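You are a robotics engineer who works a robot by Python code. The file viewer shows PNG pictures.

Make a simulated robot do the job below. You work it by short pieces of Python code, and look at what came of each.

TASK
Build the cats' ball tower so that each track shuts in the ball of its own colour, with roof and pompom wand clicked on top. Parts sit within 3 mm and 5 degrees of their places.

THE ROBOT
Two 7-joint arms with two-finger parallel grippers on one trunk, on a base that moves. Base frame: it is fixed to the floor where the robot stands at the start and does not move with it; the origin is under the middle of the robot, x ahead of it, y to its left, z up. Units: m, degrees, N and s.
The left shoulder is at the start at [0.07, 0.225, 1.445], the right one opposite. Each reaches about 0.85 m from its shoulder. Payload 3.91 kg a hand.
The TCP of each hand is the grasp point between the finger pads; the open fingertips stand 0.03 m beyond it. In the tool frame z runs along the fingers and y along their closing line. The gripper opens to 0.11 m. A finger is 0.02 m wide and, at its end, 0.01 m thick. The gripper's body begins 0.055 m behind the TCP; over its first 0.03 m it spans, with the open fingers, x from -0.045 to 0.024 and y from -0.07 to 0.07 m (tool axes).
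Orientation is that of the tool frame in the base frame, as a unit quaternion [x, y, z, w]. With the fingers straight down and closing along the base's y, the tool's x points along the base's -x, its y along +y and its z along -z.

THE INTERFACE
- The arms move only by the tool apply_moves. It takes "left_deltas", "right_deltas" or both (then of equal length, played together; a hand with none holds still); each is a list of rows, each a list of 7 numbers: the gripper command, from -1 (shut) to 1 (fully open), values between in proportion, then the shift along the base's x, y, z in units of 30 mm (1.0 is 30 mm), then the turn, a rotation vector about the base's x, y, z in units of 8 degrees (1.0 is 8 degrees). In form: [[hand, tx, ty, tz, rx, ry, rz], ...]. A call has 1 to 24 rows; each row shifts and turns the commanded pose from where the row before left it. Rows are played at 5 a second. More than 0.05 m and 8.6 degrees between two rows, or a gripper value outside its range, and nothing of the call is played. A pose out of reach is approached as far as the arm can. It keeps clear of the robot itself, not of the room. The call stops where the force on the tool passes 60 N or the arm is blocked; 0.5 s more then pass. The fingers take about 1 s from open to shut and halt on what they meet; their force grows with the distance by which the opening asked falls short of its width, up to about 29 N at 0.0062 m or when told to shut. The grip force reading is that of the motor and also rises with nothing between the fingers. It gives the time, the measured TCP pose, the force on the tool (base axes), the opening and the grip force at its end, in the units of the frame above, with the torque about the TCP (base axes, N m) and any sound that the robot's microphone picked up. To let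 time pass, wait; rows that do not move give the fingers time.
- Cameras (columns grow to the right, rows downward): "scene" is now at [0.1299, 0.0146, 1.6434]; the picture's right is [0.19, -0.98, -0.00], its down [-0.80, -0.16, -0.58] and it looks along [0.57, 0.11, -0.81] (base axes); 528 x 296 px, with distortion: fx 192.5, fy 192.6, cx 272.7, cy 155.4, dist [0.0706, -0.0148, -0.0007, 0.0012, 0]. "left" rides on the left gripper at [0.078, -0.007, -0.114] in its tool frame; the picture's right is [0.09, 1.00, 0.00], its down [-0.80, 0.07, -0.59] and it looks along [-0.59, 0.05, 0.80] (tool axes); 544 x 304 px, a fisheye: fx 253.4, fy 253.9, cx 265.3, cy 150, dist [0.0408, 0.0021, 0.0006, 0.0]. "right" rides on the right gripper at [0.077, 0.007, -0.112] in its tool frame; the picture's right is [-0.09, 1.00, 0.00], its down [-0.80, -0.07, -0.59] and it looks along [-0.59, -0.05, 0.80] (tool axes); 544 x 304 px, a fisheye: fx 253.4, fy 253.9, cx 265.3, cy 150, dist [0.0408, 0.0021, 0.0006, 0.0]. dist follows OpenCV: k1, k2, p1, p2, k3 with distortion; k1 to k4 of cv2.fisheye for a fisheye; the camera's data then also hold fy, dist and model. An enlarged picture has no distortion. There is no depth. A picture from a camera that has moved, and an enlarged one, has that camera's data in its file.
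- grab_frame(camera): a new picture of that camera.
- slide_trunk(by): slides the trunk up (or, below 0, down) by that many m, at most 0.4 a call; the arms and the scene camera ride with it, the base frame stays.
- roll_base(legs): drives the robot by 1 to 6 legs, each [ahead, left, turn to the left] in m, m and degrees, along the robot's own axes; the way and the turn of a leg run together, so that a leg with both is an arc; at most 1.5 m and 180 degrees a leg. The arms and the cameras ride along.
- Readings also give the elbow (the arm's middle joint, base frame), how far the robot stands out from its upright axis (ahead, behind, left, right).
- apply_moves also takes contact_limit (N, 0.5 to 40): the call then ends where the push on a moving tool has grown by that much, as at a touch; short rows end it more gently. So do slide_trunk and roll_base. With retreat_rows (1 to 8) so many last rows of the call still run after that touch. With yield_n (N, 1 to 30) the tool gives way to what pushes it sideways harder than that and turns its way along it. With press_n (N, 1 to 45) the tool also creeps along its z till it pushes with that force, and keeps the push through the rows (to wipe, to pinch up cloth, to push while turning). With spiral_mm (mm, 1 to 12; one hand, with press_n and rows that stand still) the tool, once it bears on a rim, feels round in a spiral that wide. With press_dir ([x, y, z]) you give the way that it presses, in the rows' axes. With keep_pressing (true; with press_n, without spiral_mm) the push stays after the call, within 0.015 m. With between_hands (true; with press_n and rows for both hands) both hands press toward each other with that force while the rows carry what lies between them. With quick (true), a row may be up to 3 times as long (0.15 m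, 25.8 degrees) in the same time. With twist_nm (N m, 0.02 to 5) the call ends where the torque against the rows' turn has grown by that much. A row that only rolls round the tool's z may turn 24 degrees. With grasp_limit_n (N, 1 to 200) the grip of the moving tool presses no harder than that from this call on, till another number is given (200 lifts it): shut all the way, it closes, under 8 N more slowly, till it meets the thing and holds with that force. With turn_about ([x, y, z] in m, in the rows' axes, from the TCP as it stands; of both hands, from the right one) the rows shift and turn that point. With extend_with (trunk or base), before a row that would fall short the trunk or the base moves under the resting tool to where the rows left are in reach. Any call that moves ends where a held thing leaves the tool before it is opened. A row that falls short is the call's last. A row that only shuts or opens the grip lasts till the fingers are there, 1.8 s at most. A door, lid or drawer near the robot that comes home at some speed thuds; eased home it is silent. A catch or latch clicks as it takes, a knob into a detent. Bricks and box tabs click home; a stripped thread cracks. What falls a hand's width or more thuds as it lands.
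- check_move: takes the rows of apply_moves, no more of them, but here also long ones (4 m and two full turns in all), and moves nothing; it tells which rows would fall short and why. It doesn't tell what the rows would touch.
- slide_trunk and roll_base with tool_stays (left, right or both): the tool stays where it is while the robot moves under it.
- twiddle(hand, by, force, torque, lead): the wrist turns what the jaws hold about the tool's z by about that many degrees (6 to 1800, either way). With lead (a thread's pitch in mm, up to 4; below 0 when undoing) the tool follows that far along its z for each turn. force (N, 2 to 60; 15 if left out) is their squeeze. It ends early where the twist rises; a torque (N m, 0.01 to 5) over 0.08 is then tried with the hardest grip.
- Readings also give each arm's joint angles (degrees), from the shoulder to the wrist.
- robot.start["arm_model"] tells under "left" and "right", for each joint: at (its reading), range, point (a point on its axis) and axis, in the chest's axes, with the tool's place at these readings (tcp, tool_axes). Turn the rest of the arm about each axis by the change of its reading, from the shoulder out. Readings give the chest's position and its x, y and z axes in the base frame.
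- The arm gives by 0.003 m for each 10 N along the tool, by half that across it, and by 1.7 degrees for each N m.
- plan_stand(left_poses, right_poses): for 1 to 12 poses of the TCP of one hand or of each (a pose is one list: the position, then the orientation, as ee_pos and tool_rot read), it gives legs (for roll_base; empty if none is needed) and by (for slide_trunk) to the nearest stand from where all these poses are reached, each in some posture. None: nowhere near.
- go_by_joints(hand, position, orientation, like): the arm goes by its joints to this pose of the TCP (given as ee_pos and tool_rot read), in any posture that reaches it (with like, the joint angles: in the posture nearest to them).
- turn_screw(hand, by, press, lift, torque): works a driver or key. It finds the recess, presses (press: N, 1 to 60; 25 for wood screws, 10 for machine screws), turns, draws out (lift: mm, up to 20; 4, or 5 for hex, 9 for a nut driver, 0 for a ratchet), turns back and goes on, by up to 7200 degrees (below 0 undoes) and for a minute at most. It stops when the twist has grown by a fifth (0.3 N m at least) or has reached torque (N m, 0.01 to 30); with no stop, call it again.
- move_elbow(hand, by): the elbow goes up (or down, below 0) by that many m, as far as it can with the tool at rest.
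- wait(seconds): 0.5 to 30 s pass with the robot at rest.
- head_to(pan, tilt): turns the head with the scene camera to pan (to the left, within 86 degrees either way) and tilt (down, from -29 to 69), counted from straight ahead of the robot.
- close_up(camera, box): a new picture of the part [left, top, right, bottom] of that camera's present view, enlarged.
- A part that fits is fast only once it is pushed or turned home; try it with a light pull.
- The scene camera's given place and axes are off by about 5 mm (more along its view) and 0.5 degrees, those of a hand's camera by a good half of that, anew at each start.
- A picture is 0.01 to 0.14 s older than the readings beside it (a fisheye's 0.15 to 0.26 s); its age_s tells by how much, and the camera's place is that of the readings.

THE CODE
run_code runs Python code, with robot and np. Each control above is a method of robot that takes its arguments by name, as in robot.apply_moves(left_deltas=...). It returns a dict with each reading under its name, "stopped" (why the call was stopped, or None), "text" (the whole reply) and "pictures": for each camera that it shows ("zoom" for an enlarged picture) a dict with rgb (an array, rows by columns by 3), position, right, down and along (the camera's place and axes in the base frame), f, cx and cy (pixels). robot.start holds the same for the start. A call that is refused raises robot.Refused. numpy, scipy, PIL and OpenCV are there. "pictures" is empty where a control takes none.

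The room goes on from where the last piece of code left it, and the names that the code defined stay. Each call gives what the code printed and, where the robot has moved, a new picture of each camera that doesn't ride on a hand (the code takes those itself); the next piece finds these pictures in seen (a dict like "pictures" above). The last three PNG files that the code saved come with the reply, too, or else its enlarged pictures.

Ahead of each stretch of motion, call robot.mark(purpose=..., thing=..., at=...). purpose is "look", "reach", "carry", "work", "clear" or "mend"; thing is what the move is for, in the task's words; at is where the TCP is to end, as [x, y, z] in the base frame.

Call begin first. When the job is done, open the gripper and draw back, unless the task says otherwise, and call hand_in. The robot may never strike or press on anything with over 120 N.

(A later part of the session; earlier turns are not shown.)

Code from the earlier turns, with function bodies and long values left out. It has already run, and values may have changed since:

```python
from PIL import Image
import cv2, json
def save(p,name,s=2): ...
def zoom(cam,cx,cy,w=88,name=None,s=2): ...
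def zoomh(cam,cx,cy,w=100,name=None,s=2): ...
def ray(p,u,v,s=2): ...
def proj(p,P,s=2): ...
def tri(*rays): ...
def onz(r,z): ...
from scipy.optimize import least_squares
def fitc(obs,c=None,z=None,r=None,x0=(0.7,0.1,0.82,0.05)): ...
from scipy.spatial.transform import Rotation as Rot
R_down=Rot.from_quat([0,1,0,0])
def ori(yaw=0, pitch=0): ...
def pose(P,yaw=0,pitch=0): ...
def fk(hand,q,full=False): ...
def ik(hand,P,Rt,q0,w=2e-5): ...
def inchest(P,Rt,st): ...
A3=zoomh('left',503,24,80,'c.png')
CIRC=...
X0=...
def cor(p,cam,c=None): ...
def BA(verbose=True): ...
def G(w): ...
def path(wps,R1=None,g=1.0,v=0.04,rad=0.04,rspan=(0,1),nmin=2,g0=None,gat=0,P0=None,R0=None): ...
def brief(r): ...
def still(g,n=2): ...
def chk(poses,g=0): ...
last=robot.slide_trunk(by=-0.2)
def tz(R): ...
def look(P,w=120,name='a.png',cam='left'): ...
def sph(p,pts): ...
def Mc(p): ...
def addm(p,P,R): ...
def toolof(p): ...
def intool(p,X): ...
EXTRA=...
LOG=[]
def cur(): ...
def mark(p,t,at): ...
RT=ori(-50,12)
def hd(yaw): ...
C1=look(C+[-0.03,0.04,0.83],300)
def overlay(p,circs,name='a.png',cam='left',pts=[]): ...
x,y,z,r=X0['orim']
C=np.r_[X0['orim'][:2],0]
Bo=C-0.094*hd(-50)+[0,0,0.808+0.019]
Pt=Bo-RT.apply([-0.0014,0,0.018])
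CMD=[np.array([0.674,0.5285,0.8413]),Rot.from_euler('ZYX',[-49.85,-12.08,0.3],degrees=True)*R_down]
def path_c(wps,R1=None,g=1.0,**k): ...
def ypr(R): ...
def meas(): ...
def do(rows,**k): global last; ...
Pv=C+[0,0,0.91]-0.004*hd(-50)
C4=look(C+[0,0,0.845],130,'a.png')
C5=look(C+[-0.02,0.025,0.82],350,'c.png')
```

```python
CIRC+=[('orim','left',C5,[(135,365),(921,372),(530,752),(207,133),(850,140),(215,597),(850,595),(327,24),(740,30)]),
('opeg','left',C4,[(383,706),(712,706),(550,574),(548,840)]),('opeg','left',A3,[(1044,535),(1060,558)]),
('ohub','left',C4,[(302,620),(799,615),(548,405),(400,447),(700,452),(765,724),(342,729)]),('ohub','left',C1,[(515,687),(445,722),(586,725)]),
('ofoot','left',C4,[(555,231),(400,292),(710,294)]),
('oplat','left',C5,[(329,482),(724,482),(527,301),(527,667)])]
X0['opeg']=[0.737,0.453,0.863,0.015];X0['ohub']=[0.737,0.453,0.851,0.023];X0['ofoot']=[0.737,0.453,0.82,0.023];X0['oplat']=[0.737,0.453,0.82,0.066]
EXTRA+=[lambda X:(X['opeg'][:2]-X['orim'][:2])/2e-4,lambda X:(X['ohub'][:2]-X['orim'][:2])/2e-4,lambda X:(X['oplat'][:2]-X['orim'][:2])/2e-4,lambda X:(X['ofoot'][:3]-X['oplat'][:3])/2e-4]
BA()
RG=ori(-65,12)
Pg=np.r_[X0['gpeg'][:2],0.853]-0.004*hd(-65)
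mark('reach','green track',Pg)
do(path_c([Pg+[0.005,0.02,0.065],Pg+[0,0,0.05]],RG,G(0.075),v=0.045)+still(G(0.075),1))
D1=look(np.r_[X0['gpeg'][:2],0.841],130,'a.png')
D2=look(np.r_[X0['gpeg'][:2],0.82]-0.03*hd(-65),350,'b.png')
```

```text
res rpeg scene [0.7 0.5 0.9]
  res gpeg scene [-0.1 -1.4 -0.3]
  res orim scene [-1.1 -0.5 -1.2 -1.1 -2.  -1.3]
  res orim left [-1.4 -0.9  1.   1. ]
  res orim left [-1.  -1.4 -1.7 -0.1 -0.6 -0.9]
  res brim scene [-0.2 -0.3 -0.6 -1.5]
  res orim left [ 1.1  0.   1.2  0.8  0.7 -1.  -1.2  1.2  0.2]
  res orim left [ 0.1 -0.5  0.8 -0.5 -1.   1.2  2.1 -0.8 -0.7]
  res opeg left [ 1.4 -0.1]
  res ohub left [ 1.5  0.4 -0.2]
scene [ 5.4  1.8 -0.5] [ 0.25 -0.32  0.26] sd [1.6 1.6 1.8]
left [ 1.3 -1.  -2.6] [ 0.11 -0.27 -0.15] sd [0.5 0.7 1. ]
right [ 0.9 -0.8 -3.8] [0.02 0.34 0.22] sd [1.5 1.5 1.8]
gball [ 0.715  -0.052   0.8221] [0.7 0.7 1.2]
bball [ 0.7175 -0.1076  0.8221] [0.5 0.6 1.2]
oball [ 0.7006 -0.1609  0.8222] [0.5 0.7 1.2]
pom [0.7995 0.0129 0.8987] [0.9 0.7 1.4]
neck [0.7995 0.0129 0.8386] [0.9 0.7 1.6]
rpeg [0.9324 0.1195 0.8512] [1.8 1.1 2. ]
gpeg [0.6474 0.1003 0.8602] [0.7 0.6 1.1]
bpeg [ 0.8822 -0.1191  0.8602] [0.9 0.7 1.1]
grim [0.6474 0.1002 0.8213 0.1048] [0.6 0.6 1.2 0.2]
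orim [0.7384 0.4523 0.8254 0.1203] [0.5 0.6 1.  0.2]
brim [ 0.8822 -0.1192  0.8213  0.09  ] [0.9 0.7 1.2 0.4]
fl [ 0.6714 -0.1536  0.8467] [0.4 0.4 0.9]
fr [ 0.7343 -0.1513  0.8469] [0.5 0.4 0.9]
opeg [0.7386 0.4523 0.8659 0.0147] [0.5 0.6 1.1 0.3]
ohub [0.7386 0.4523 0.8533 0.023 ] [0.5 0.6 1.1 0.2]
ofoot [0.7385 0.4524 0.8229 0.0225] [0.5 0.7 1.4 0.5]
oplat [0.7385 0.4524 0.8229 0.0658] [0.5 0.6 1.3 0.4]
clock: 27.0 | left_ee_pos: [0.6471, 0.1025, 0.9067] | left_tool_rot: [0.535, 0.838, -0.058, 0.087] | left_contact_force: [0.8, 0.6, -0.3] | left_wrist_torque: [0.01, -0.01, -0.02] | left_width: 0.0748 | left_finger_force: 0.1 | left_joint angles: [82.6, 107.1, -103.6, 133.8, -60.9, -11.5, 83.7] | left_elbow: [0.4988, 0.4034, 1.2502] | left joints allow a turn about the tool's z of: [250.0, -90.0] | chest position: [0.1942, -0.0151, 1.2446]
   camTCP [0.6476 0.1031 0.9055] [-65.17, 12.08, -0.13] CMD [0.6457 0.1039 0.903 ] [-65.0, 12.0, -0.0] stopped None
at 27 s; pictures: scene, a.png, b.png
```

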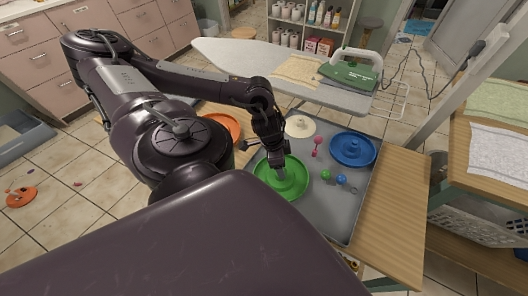

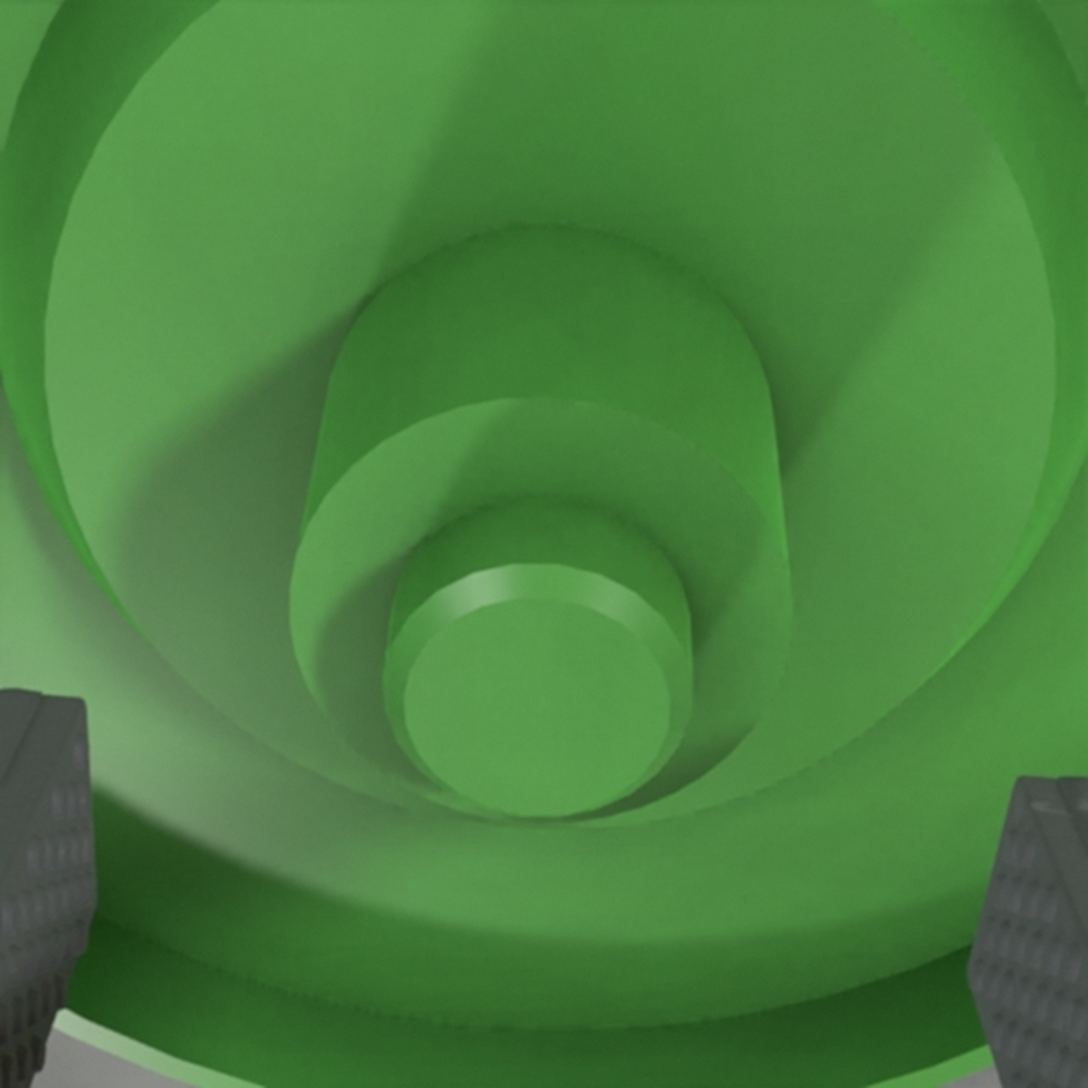

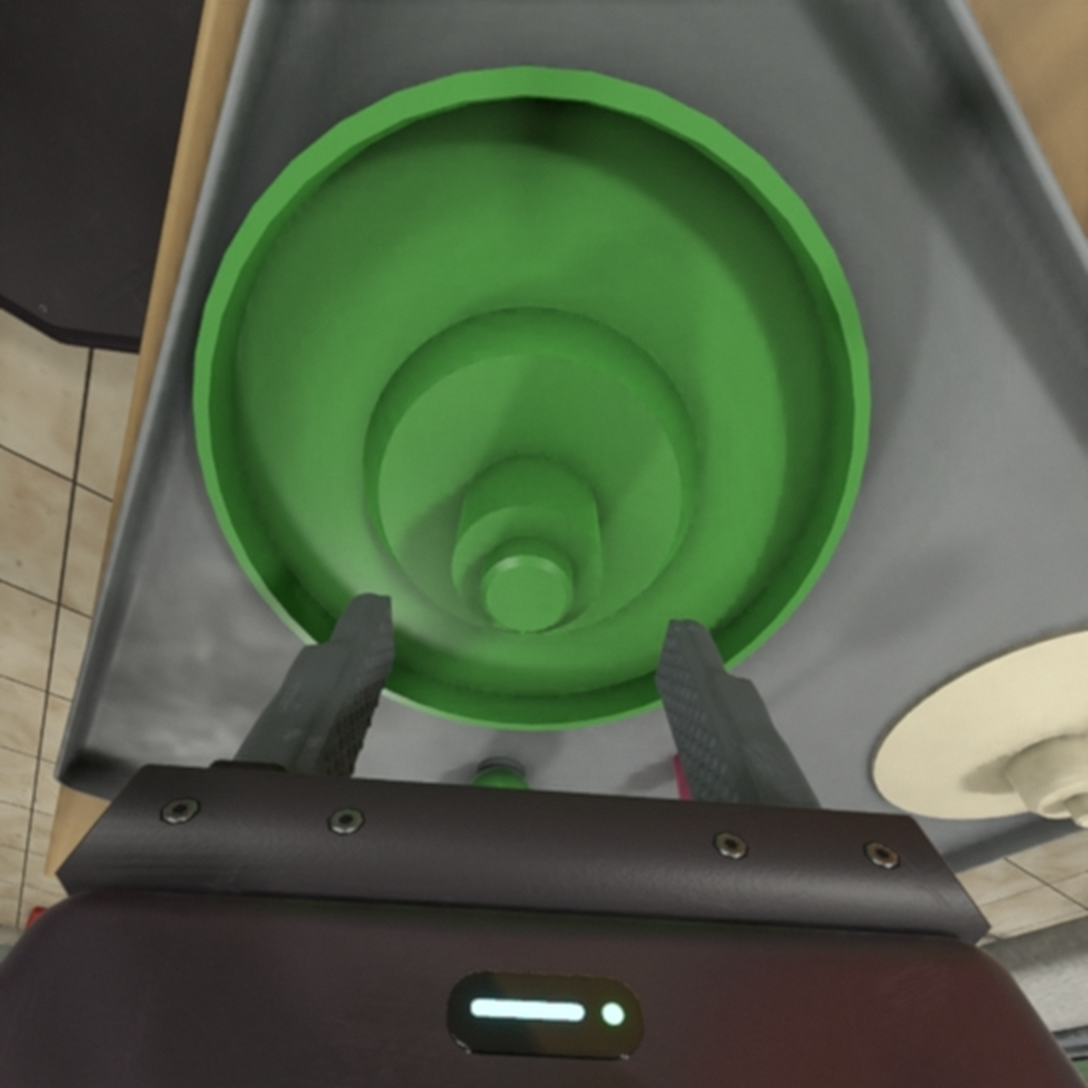

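```python
def fitbody(obs,x0,tilt=True,cam='left'):
    # obs: (pic,h,r,pts); r None -> free. origin: point on the axis at h=0
    RY=[[ray(cor(p,cam),u,v) for u,v in pts] for p,h,r,pts in obs]
    def f(x,rep=False):
        a=np.array([x[3],x[4],1.0]) if tilt else np.array([0,0,1.0]);a/=np.linalg.norm(a);R=[]
        for (p,h,r,pts),rs in zip(obs,RY):
            c=x[:3]+h*a
            rr=np.array([np.linalg.norm(o+d*((c-o)@a)/(d@a)-c) for o,d in rs])
            e=rr-(rr.mean() if r is None else r)
            R+=list(e*min(p['f'],900)/300)
            if rep: print('    h',h,'r',round(rr.mean(),4),(e*1000).round(1))
        return np.array(R)
    s=least_squares(f,np.r_[x0,0,0],x_scale=[1e-3]*3+[1e-2]*2);f(s.x,True)
    a=np.array([s.x[3],s.x[4],1.0]) if tilt else np.array([0,0,1.0]);a/=np.linalg.norm(a)
    p=obs[0][0];Rt=toolof(p)[1]
    print('  pos',s.x[:3].round(4),'tilt',np.degrees(a[:2]).round(2),'in tool',intool(p,s.x[:3]).round(4),Rt.inv().apply(a).round(3))
    return s.x[:3],a,intool(p,s.x[:3]),Rt.inv().apply(a)
oO=[(C5,-0.028,0.12,[(135,365),(921,372),(530,752),(207,133),(215,597),(327,24)]),(C4,0.0125,None,[(383,706),(712,706),(550,574),(548,840)]),(C4,0,0.023,[(302,620),(799,615),(548,405),(400,447),(700,452),(765,724),(342,729)]),(C4,-0.03,0.023,[(555,231),(400,292),(710,294)]),(C5,-0.03,None,[(329,482),(724,482),(527,301),(527,667)])]
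oG=[(D2,-0.028,0.105,[(193,395),(871,400),(530,66),(535,730),(296,155),(766,158),(285,625),(790,620)]),(D1,0.0125,None,[(405,708),(670,708),(538,599),(538,817)]),(D1,0,0.023,[(289,610),(792,610),(540,397),(380,443),(730,755)]),(D1,-0.03,0.023,[(545,223),(380,289),(720,294)]),(D2,-0.03,None,[(379,487),(682,490),(530,350)])]
for o_,x_ in ((oO,[0.738,0.452,0.853]),(oG,[0.647,0.1,0.848])):
    for t in (True,False): fitbody(o_,x_,t)
```

```text
h -0.028 r 0.12 [-0.1 -0.1  0.6 -0.3  0.4 -0.5]
    h 0.0125 r 0.0145 [-0.  -0.1  0.2 -0.1]
    h 0 r 0.0229 [-0.1 -0.1 -0.1 -0.2 -0.4  0.2  0.2]
    h -0.03 r 0.0231 [ 0.5 -0.1 -0. ]
    h -0.03 r 0.0656 [-0.1  0.4  0.6 -0.9]
  pos [0.7388 0.4523 0.8539] tilt [0.39 0.18] in tool [0.0056 0.0002 0.0564] [-0.211  0.006 -0.977]
    h -0.028 r 0.1201 [ 0.4 -0.6  0.  -0.1  1.1 -0.4]
    h 0.0125 r 0.0145 [-0.2  0.1  0.2 -0.1]
    h 0 r 0.0229 [-0.2 -0.1 -0.2 -0.3 -0.4  0.1  0.2]
    h -0.03 r 0.0231 [ 0.5  0.  -0.1]
    h -0.03 r 0.0655 [ 0.2  0.3  0.6 -1.1]
  pos [0.7387 0.4524 0.8541] tilt [0. 0.] in tool [0.0056 0.0002 0.0563] [-0.209 -0.001 -0.978]
    h -0.028 r 0.1049 [-0.4 -0.6 -1.1  0.4 -0.6 -0.8  1.   1.2]
    h 0.0125 r 0.0116 [-0.1 -0.1  0.1  0.1]
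    h 0 r 0.0228 [-0.1 -0.3 -0.4 -0.3 -0. ]
    h -0.03 r 0.0234 [0.4 0.3 0.4]
    h -0.03 r 0.0508 [-0.6 -0.4  1. ]
  pos [0.6477 0.0997 0.8505] tilt [0.04 0.2 ] in tool [ 0.0084 -0.0012  0.0545] [-0.207 -0.    -0.978]
    h -0.028 r 0.1049 [-0.3 -0.8 -1.2  0.8 -0.7 -0.9  1.3  1.1]
    h 0.0125 r 0.0116 [-0.1 -0.   0.1  0. ]
    h 0 r 0.0228 [-0.1 -0.3 -0.3 -0.2 -0. ]
    h -0.03 r 0.0234 [0.4 0.3 0.3]
    h -0.03 r 0.0508 [-0.5 -0.5  1. ]
  pos [0.6477 0.0997 0.8505] tilt [0. 0.] in tool [ 0.0084 -0.0013  0.0545] [-0.209 -0.002 -0.978]
at 27 s; pictures: none, as the robot has not moved
```

```python
OH=np.array([0.7386,0.4520,0.854])
Pg=np.array([0.6472,0.0998,0.8545])-0.0037*hd(-65)
mark('reach','green track',Pg)
do(path_c([Pg],RG,G(0.066),v=0.018))
do(still(-1,1),grasp_limit_n=200)
D3=look([0.6475,0.0997,0.845],150,'a.png')
D4=look(np.array([0.6475,0.0997,0.82])-0.03*hd(-65),380,'b.png')
```

```text
clock: 28.3 | left_ee_pos: [0.6467, 0.1032, 0.8584] | left_tool_rot: [0.535, 0.838, -0.058, 0.086] | left_contact_force: [-0.4, -0.1, -0.3] | left_wrist_torque: [0.01, 0.0, 0.01] | left_width: 0.0655 | left_finger_force: 0.1 | left_joint angles: [77.5, 102.3, -110.1, 128.8, -49.8, -15.5, 79.9] | left_elbow: [0.5234, 0.3923, 1.2479] | left joints allow a turn about the tool's z of: [250.0, -90.0] | chest position: [0.1943, -0.0152, 1.2446]
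   camTCP [0.6453 0.1033 0.8573] [-65.11, 11.94, -0.2] CMD [0.6456 0.1032 0.8545] [-65.0, 12.0, -0.0] stopped None
clock: 30.0 | left_ee_pos: [0.6456, 0.102, 0.858] | left_tool_rot: [0.534, 0.839, -0.058, 0.086] | left_contact_force: [0.6, 0.1, 0.6] | left_mean force: [0.03, 0.22, -0.2] | left_wrist_torque: [0.01, -0.05, 0.01] | left_width: 0.0443 | left_finger_force: 29.1 | left_joint angles: [77.4, 102.2, -110.1, 128.6, -49.8, -15.4, 79.9] | left_elbow: [0.5238, 0.3893, 1.2487] | left joints allow a turn about the tool's z of: [250.0, -90.0] | chest position: [0.1944, -0.0151, 1.2446]
   camTCP [0.6451 0.1036 0.8583] [-65.05, 11.93, -0.35] CMD [0.6456 0.1032 0.8545] [-65.0, 12.0, -0.0] stopped None
at 30 s; pictures: scene, a.png, b.png
```

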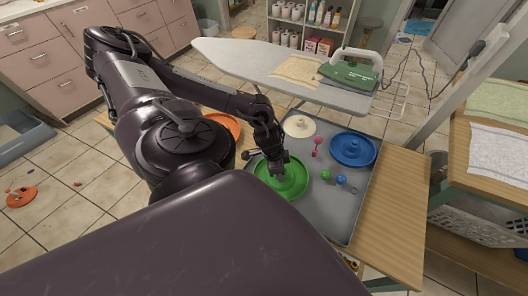

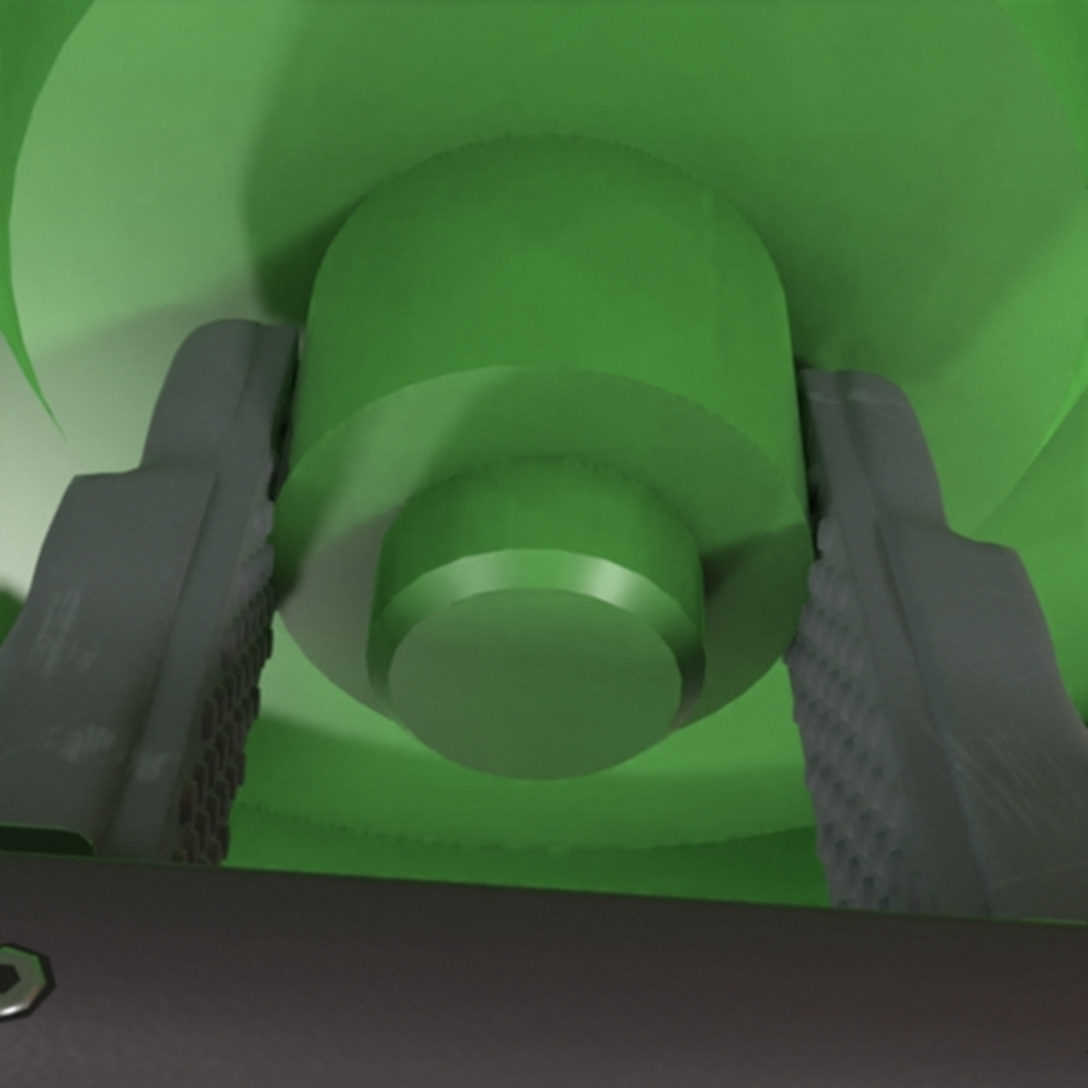

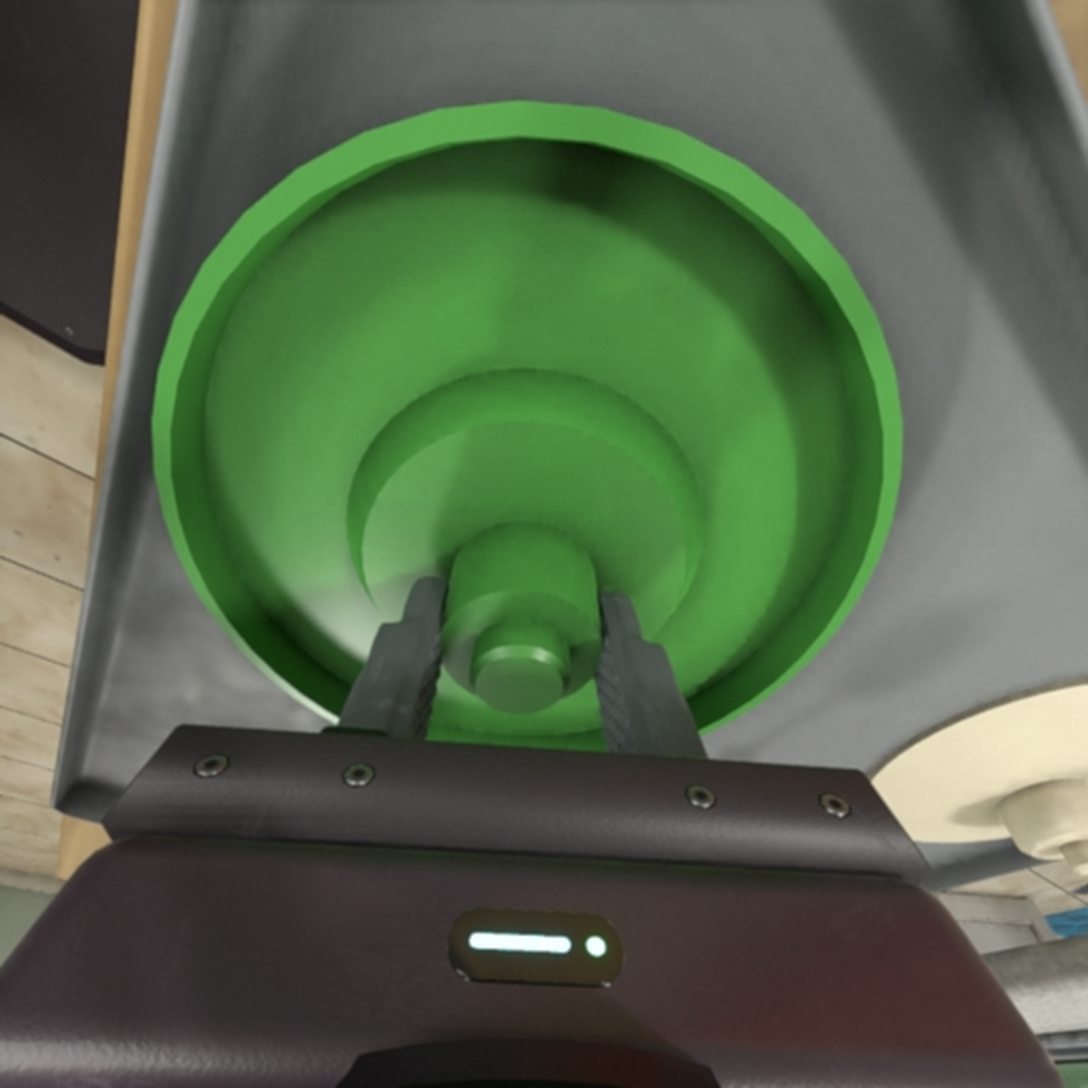

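```python
oG2=[(D4,-0.028,0.105,[(152,432),(903,436),(525,100),(300,702),(760,702)]),(D3,0.0125,0.0116,[(389,684),(682,684),(537,589),(537,780)]),(D3,0,0.023,[(535,365),(360,410),(720,418),(320,668),(760,678)]),(D3,-0.03,0.023,[(545,134),(380,186),(720,192)]),(D4,-0.03,None,[(363,548),(688,548),(525,420)])]
_,_,hg,ag=fitbody(oG2,[0.647,0.1,0.85])
Pt=OH+[0,0,0.049]-RT.apply(hg);print('seat',Pt)
mark('carry','green track',Pt)
rows=path_c([CMD[0]+[0,0,0.095],Pt+[0,0,0.04],Pt+[0,0,0.026]],RT,-1,v=0.04,rad=0.045,rspan=(0.2,0.85))+still(-1,1)
t=robot.check_move(left_deltas=rows)['text'];print(len(rows),t)
if 'every row' in t:
    do(rows)
    P,R=cur();H=P+R.apply(hg)
    E1=look(H-[0,0,0.005],150,'a.png')
    E2=look(H-[0,0,0.03]-0.04*hd(-50),400,'b.png')
    E3=look(OH+[0,0,0.01],100,'c.png','scene')
```

```text
h -0.028 r 0.1052 [-0.5 -0.5 -1.1  1.9  1.3]
    h 0.0125 r 0.0115 [-0.  -0.1  0.1 -0.3]
    h 0 r 0.0227 [-0.4 -0.4 -0.5 -0.1 -0. ]
    h -0.03 r 0.0233 [0.4 0.3 0.3]
    h -0.03 r 0.0507 [-0.7  0.2  0.5]
  pos [0.6461 0.1016 0.8508] tilt [ 0.45 -0.23] in tool [-0.0006  0.0001  0.0078] [-0.213 -0.001 -0.977]
seat [0.73708857 0.45360871 0.91050485]
15 every row is in reach
clock: 33.3 | left_ee_pos: [0.7359, 0.452, 0.9394] | left_tool_rot: [0.421, 0.901, -0.045, 0.095] | left_contact_force: [-0.6, 0.2, -1.5] | left_wrist_torque: [-0.01, 0.02, 0.03] | left_width: 0.0443 | left_finger_force: 29.2 | left_joint angles: [74.6, 122.6, -95.8, 81.8, -64.6, 20.3, 39.3] | left_elbow: [0.4285, 0.4225, 1.2797] | left joints allow a turn about the tool's z of: [290.0, -140.0] | chest position: [0.1941, -0.013, 1.2446]
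   camTCP [0.7367 0.4535 0.94  ] [-50.17, 11.99, -0.05] CMD [0.7371 0.4536 0.9365] [-50.0, 12.0, 0.0] stopped None
at 33 s; pictures: scene, a.png, b.png, c.png
```

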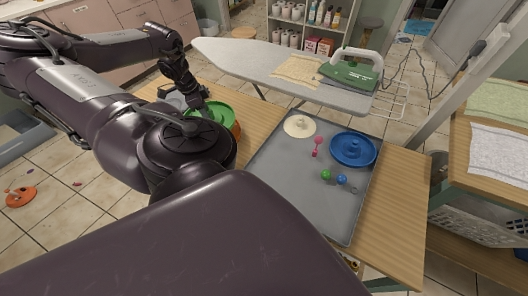

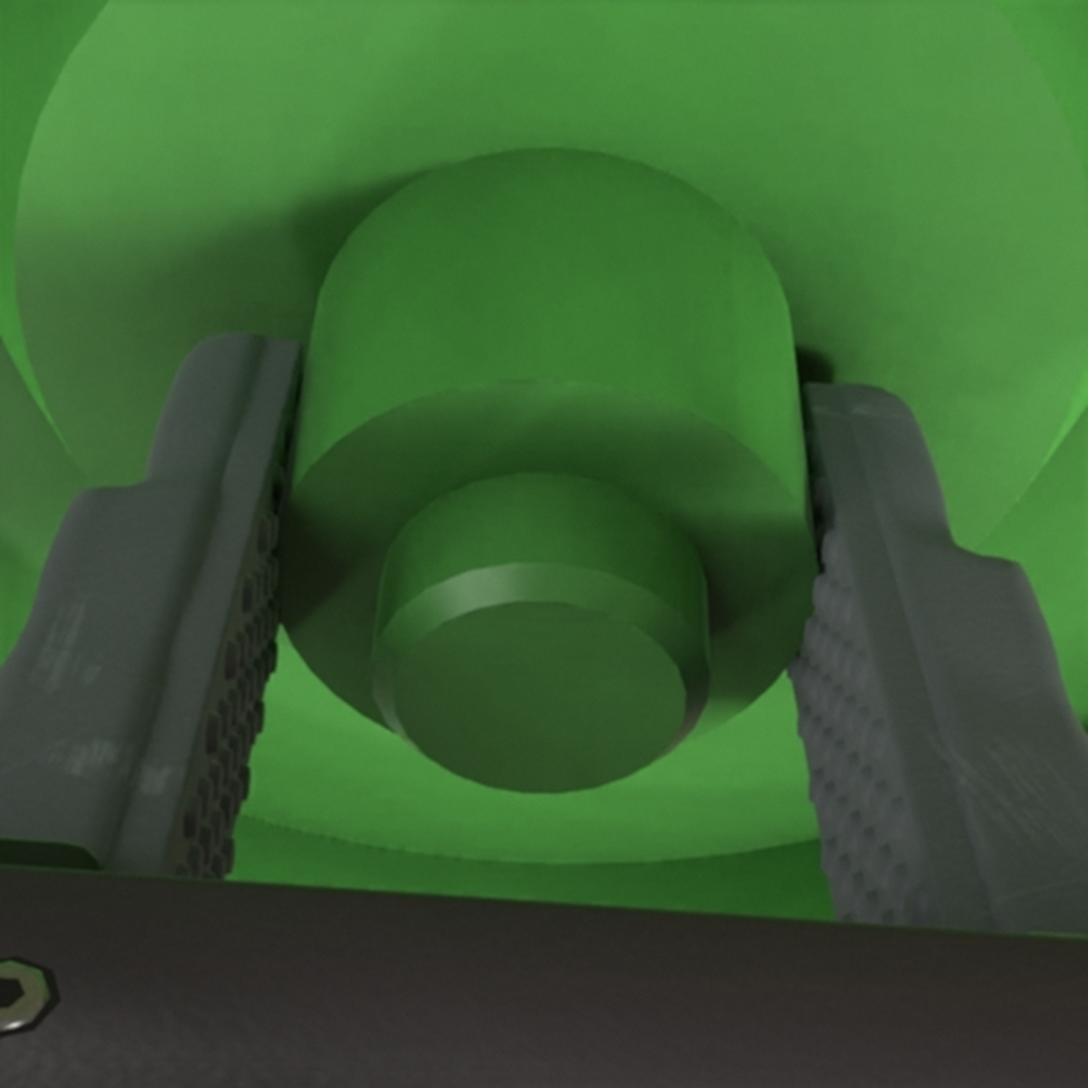

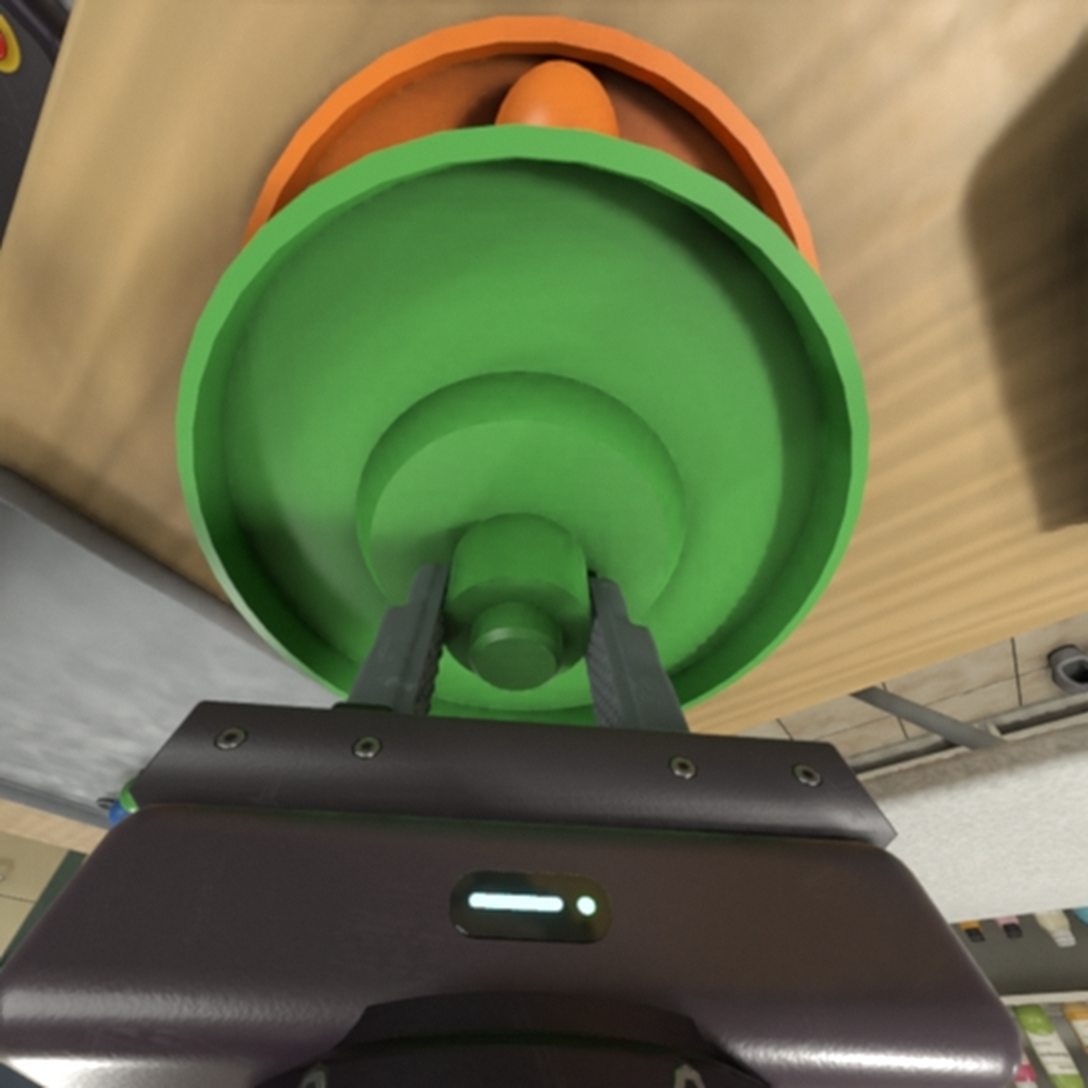

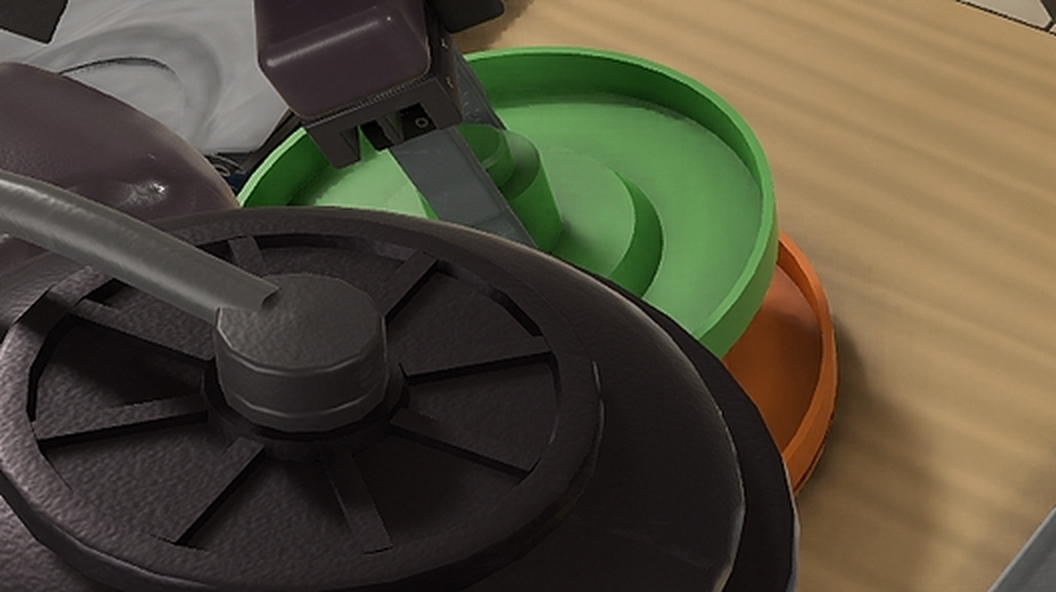

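```python
print('orange rim',fitc([(cor(E2,'left'),[(528,15),(246,238),(817,262),(350,80),(700,75),(290,143),(770,152)])],z=0.826,r=0.12,x0=(0.738,0.452,0.826,0.12)),'green axis',H.round(4))
P,R=meas();e=Pt-P;print('err',e.round(4))
if np.linalg.norm(e[:2])<0.002:
    mark('carry','green track',Pt)
    rows=[[-1,0.3*e[0]/0.03,0.3*e[1]/0.03,-0.004/0.03,0,0,0]]*2+[[-1,0,0,-0.002/0.03,0,0,0]]*12
    do(rows,contact_limit=4)
    P,R=cur();H=P+R.apply(hg);print(H)
    E4=look(H-[0,0,0.03]-0.04*hd(-50),400,'b.png')
```

```text
orange rim (array([0.7369, 0.4537]), 0.826, 0.12, 0.0003) green axis [0.7382 0.4519 0.9325]
err [ 0.0008  0.0008 -0.0292]
clock: 35.8 | left_ee_pos: [0.7354, 0.4548, 0.9209] | left_tool_rot: [0.421, 0.901, -0.044, 0.093] | left_contact_force: [-1.4, 0.1, -0.4] | left_wrist_torque: [0.08, 0.09, -0.01] | left_width: 0.0443 | left_finger_force: 29.0 | left_joint angles: [75.3, 121.0, -99.8, 80.4, -61.3, 20.4, 39.6] | left_elbow: [0.4391, 0.4218, 1.2758] | left joints allow a turn about the tool's z of: [290.0, -140.0] | chest position: [0.1936, -0.0128, 1.2445] | stopped in row 10 (left hand): the force on the tool changed by as much as was asked; the commanded pose now lies on the row's line, as far along as the tool got
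   camTCP [0.7369 0.456  0.9183] [-50.19, 11.91, -0.11] CMD [0.7362 0.4554 0.9196] [-50.19, 11.91, -0.11] stopped stopped in row 10 (left hand): the force on the tool changed by as much as was asked; the commanded pose now lies on the row's line, as far along as the tool got
[0.73842566 0.45441704 0.91083627]
at 36 s; pictures: scene, b.png
```

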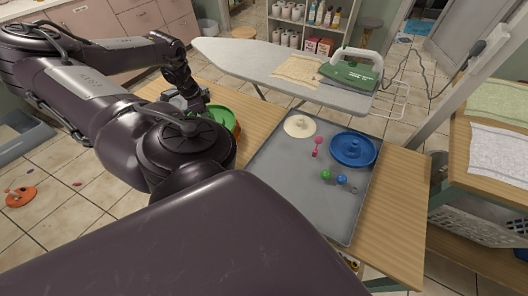

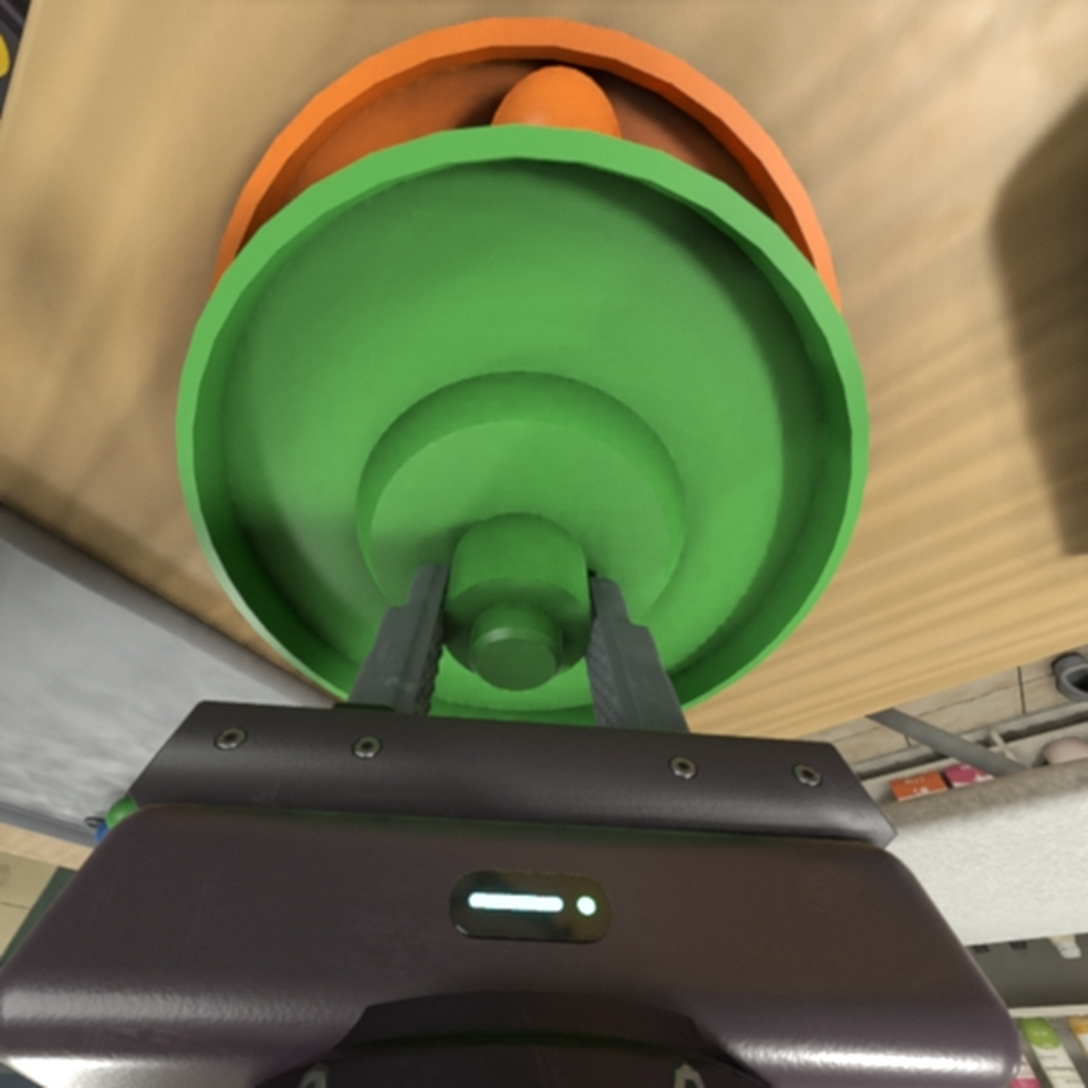

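```python
print('orange rim',fitc([(cor(E4,'left'),[(525,16),(215,280),(841,308),(350,73),(705,75),(262,160),(790,165)])],z=0.826,r=0.12,x0=(0.738,0.452,0.826,0.12)),'green axis',H.round(4))
mark('work','green track',Pt)
do([[-1,0,0,-0.0015/0.03,0,0,0]]*13,contact_limit=25)
P,R=cur();H=P+R.apply(hg);print(H)
E5=look(H-[0,0,0.03]-0.04*hd(-50),400,'b.png')
E6=look(OH+[0,0,0.01],100,'c.png','scene')
```

```text
orange rim (array([0.738 , 0.4544]), 0.826, 0.12, 0.0004) green axis [0.7384 0.4544 0.9108]
clock: 38.6 | left_ee_pos: [0.7358, 0.4562, 0.9096] | left_tool_rot: [0.42, 0.902, -0.043, 0.094] | left_contact_force: [-0.9, 6.5, 22.8] | left_wrist_torque: [-0.01, 0.29, 0.0] | left_width: 0.0443 | left_finger_force: 29.0 | left_joint angles: [75.8, 119.7, -102.2, 78.9, -59.2, 20.8, 39.9] | left_elbow: [0.4415, 0.4206, 1.2715] | left joints allow a turn about the tool's z of: [290.0, -140.0] | chest position: [0.191, -0.0156, 1.2449] | heard: snap
   camTCP [0.737  0.4555 0.9093] [-50.03, 12.06, 0.12] CMD [0.7362 0.4554 0.9001] [-50.19, 11.91, -0.11] stopped None
[0.73857815 0.45392844 0.90183232]
at 39 s; pictures: scene, b.png, c.png
```

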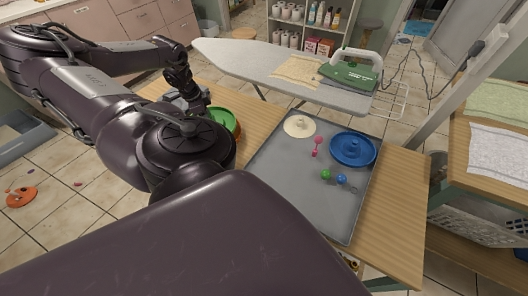

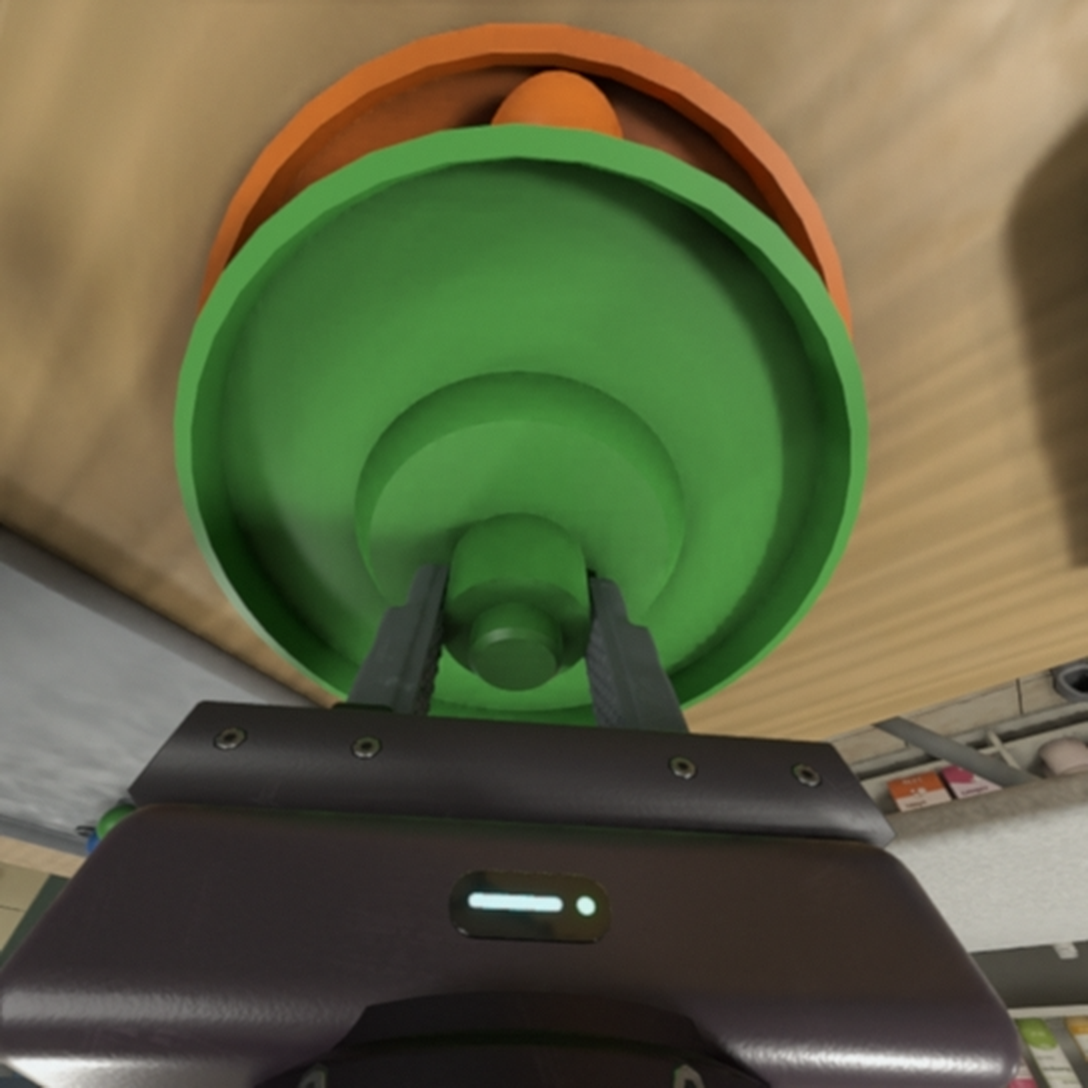

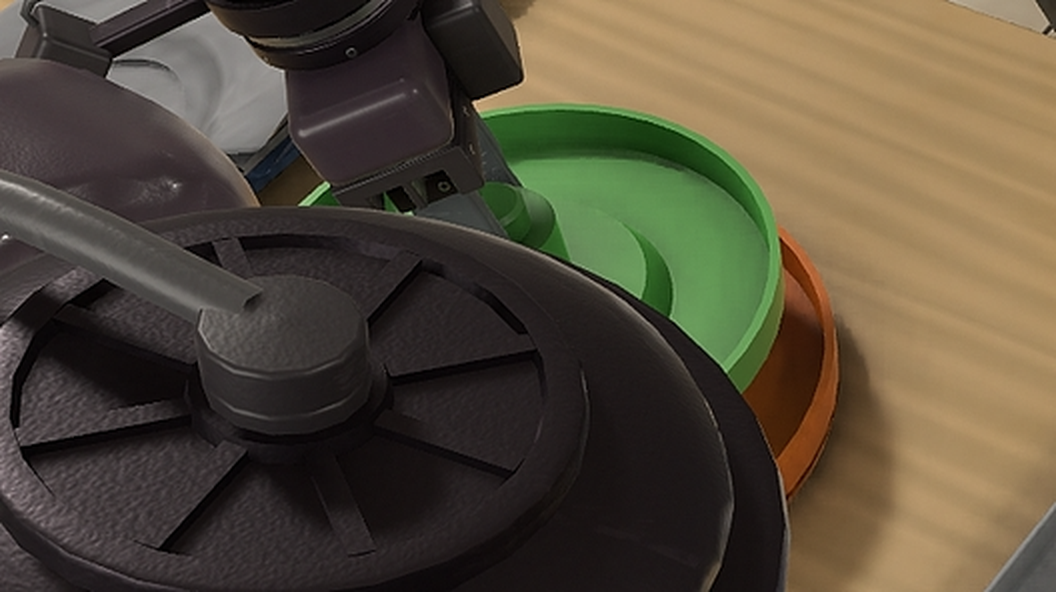

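```python
def up(mm,n,g=-1): return [[g,0,0,mm/30/n,0,0,0]]*n
mark('work','green track',CMD[0]+[0,0,0.012])
do(up(8.5,3))
do(up(3.5,3)+still(-1,3),contact_limit=5)
E7=look(H-[0,0,0.03]-0.04*hd(-50),400,'b.png')
E8=look(OH+[0,0,0.01],100,'c.png','scene')
```

```text
clock: 39.4 | left_ee_pos: [0.7359, 0.4562, 0.9096] | left_tool_rot: [0.42, 0.902, -0.043, 0.094] | left_contact_force: [-0.6, 3.1, 4.3] | left_wrist_torque: [0.13, 0.06, 0.06] | left_width: 0.0443 | left_finger_force: 28.9 | left_joint angles: [75.7, 120.4, -101.8, 79.9, -59.3, 20.4, 40.1] | left_elbow: [0.4358, 0.4212, 1.2733] | left joints allow a turn about the tool's z of: [290.0, -140.0] | chest position: [0.1931, -0.0129, 1.2443]
   camTCP [0.7371 0.4556 0.9093] [-50.02, 12.06, 0.13] CMD [0.7362 0.4554 0.9086] [-50.19, 11.91, -0.11] stopped None
clock: 40.7 | left_ee_pos: [0.7364, 0.4539, 0.9103] | left_tool_rot: [0.423, 0.9, -0.044, 0.094] | left_contact_force: [0.2, -1.7, -1.2] | left_wrist_torque: [-0.25, 0.13, -0.04] | left_width: 0.0443 | left_finger_force: 28.8 | left_joint angles: [75.6, 120.5, -101.7, 80.2, -59.2, 20.4, 39.9] | left_elbow: [0.4369, 0.4192, 1.2732] | left joints allow a turn about the tool's z of: [290.0, -140.0] | chest position: [0.1947, -0.0142, 1.2439] | stopped in row 4 (left hand): the force on the tool changed by as much as was asked; the commanded pose now lies on the row's line, as far along as the tool got
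   camTCP [0.7379 0.4547 0.9095] [-50.39, 12.02, 0.13] CMD [0.7371 0.4543 0.9099] [-50.39, 12.02, 0.13] stopped stopped in row 4 (left hand): the force on the tool changed by as much as was asked; the commanded pose now lies on the row's line, as far along as the tool got
at 41 s; pictures: scene, b.png, c.png
```

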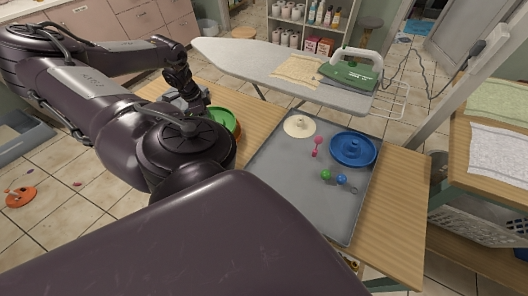

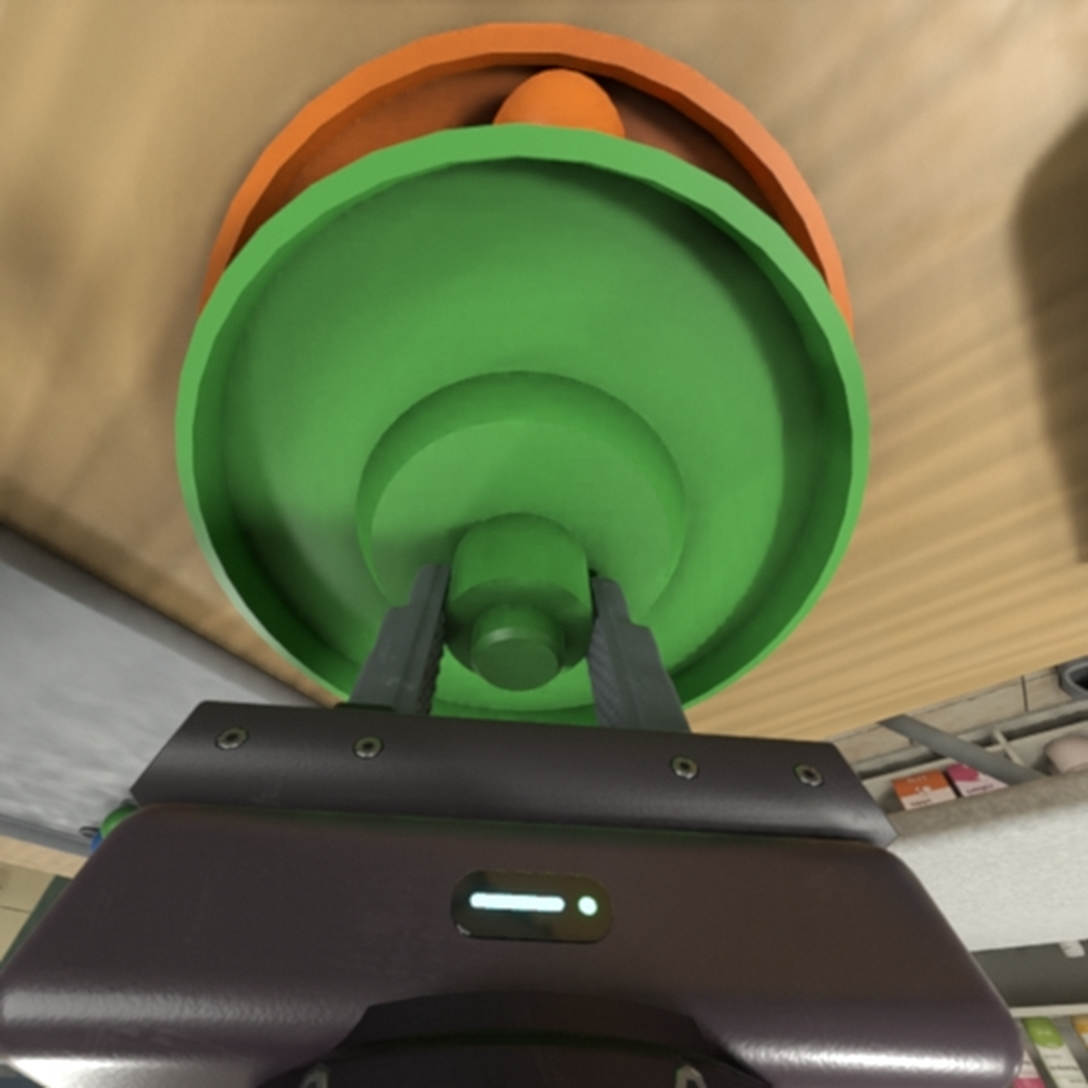

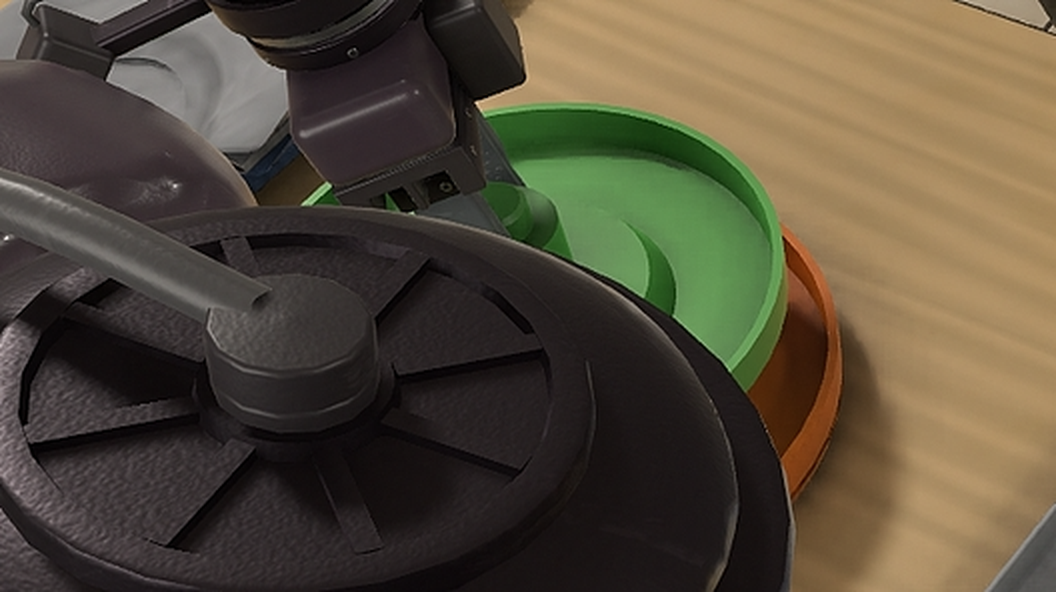

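```python
do(up(3.5,3)+still(-1,3),contact_limit=7)
E9=look(H-[0,0,0.03]-0.04*hd(-50),400,'b.png')
E10=look(OH+[0,0,0.01],100,'c.png','scene')
```

```text
clock: 42.1 | left_ee_pos: [0.7364, 0.4543, 0.9123] | left_tool_rot: [0.421, 0.901, -0.045, 0.095] | left_contact_force: [-0.7, 0.0, -6.5] | left_mean force: [-0.4, 0.0, -6.26] | left_wrist_torque: [0.01, -0.01, 0.02] | left_width: 0.0443 | left_finger_force: 28.9 | left_joint angles: [75.3, 120.8, -101.1, 80.4, -59.7, 20.6, 40.0] | left_elbow: [0.4363, 0.4166, 1.2752] | left joints allow a turn about the tool's z of: [290.0, -140.0] | chest position: [0.1951, -0.0121, 1.2444]
   camTCP [0.7378 0.4556 0.9117] [-50.1, 12.14, -0.11] CMD [0.7371 0.4543 0.9134] [-50.39, 12.02, 0.13] stopped None
at 42 s; pictures: scene, b.png, c.png
```

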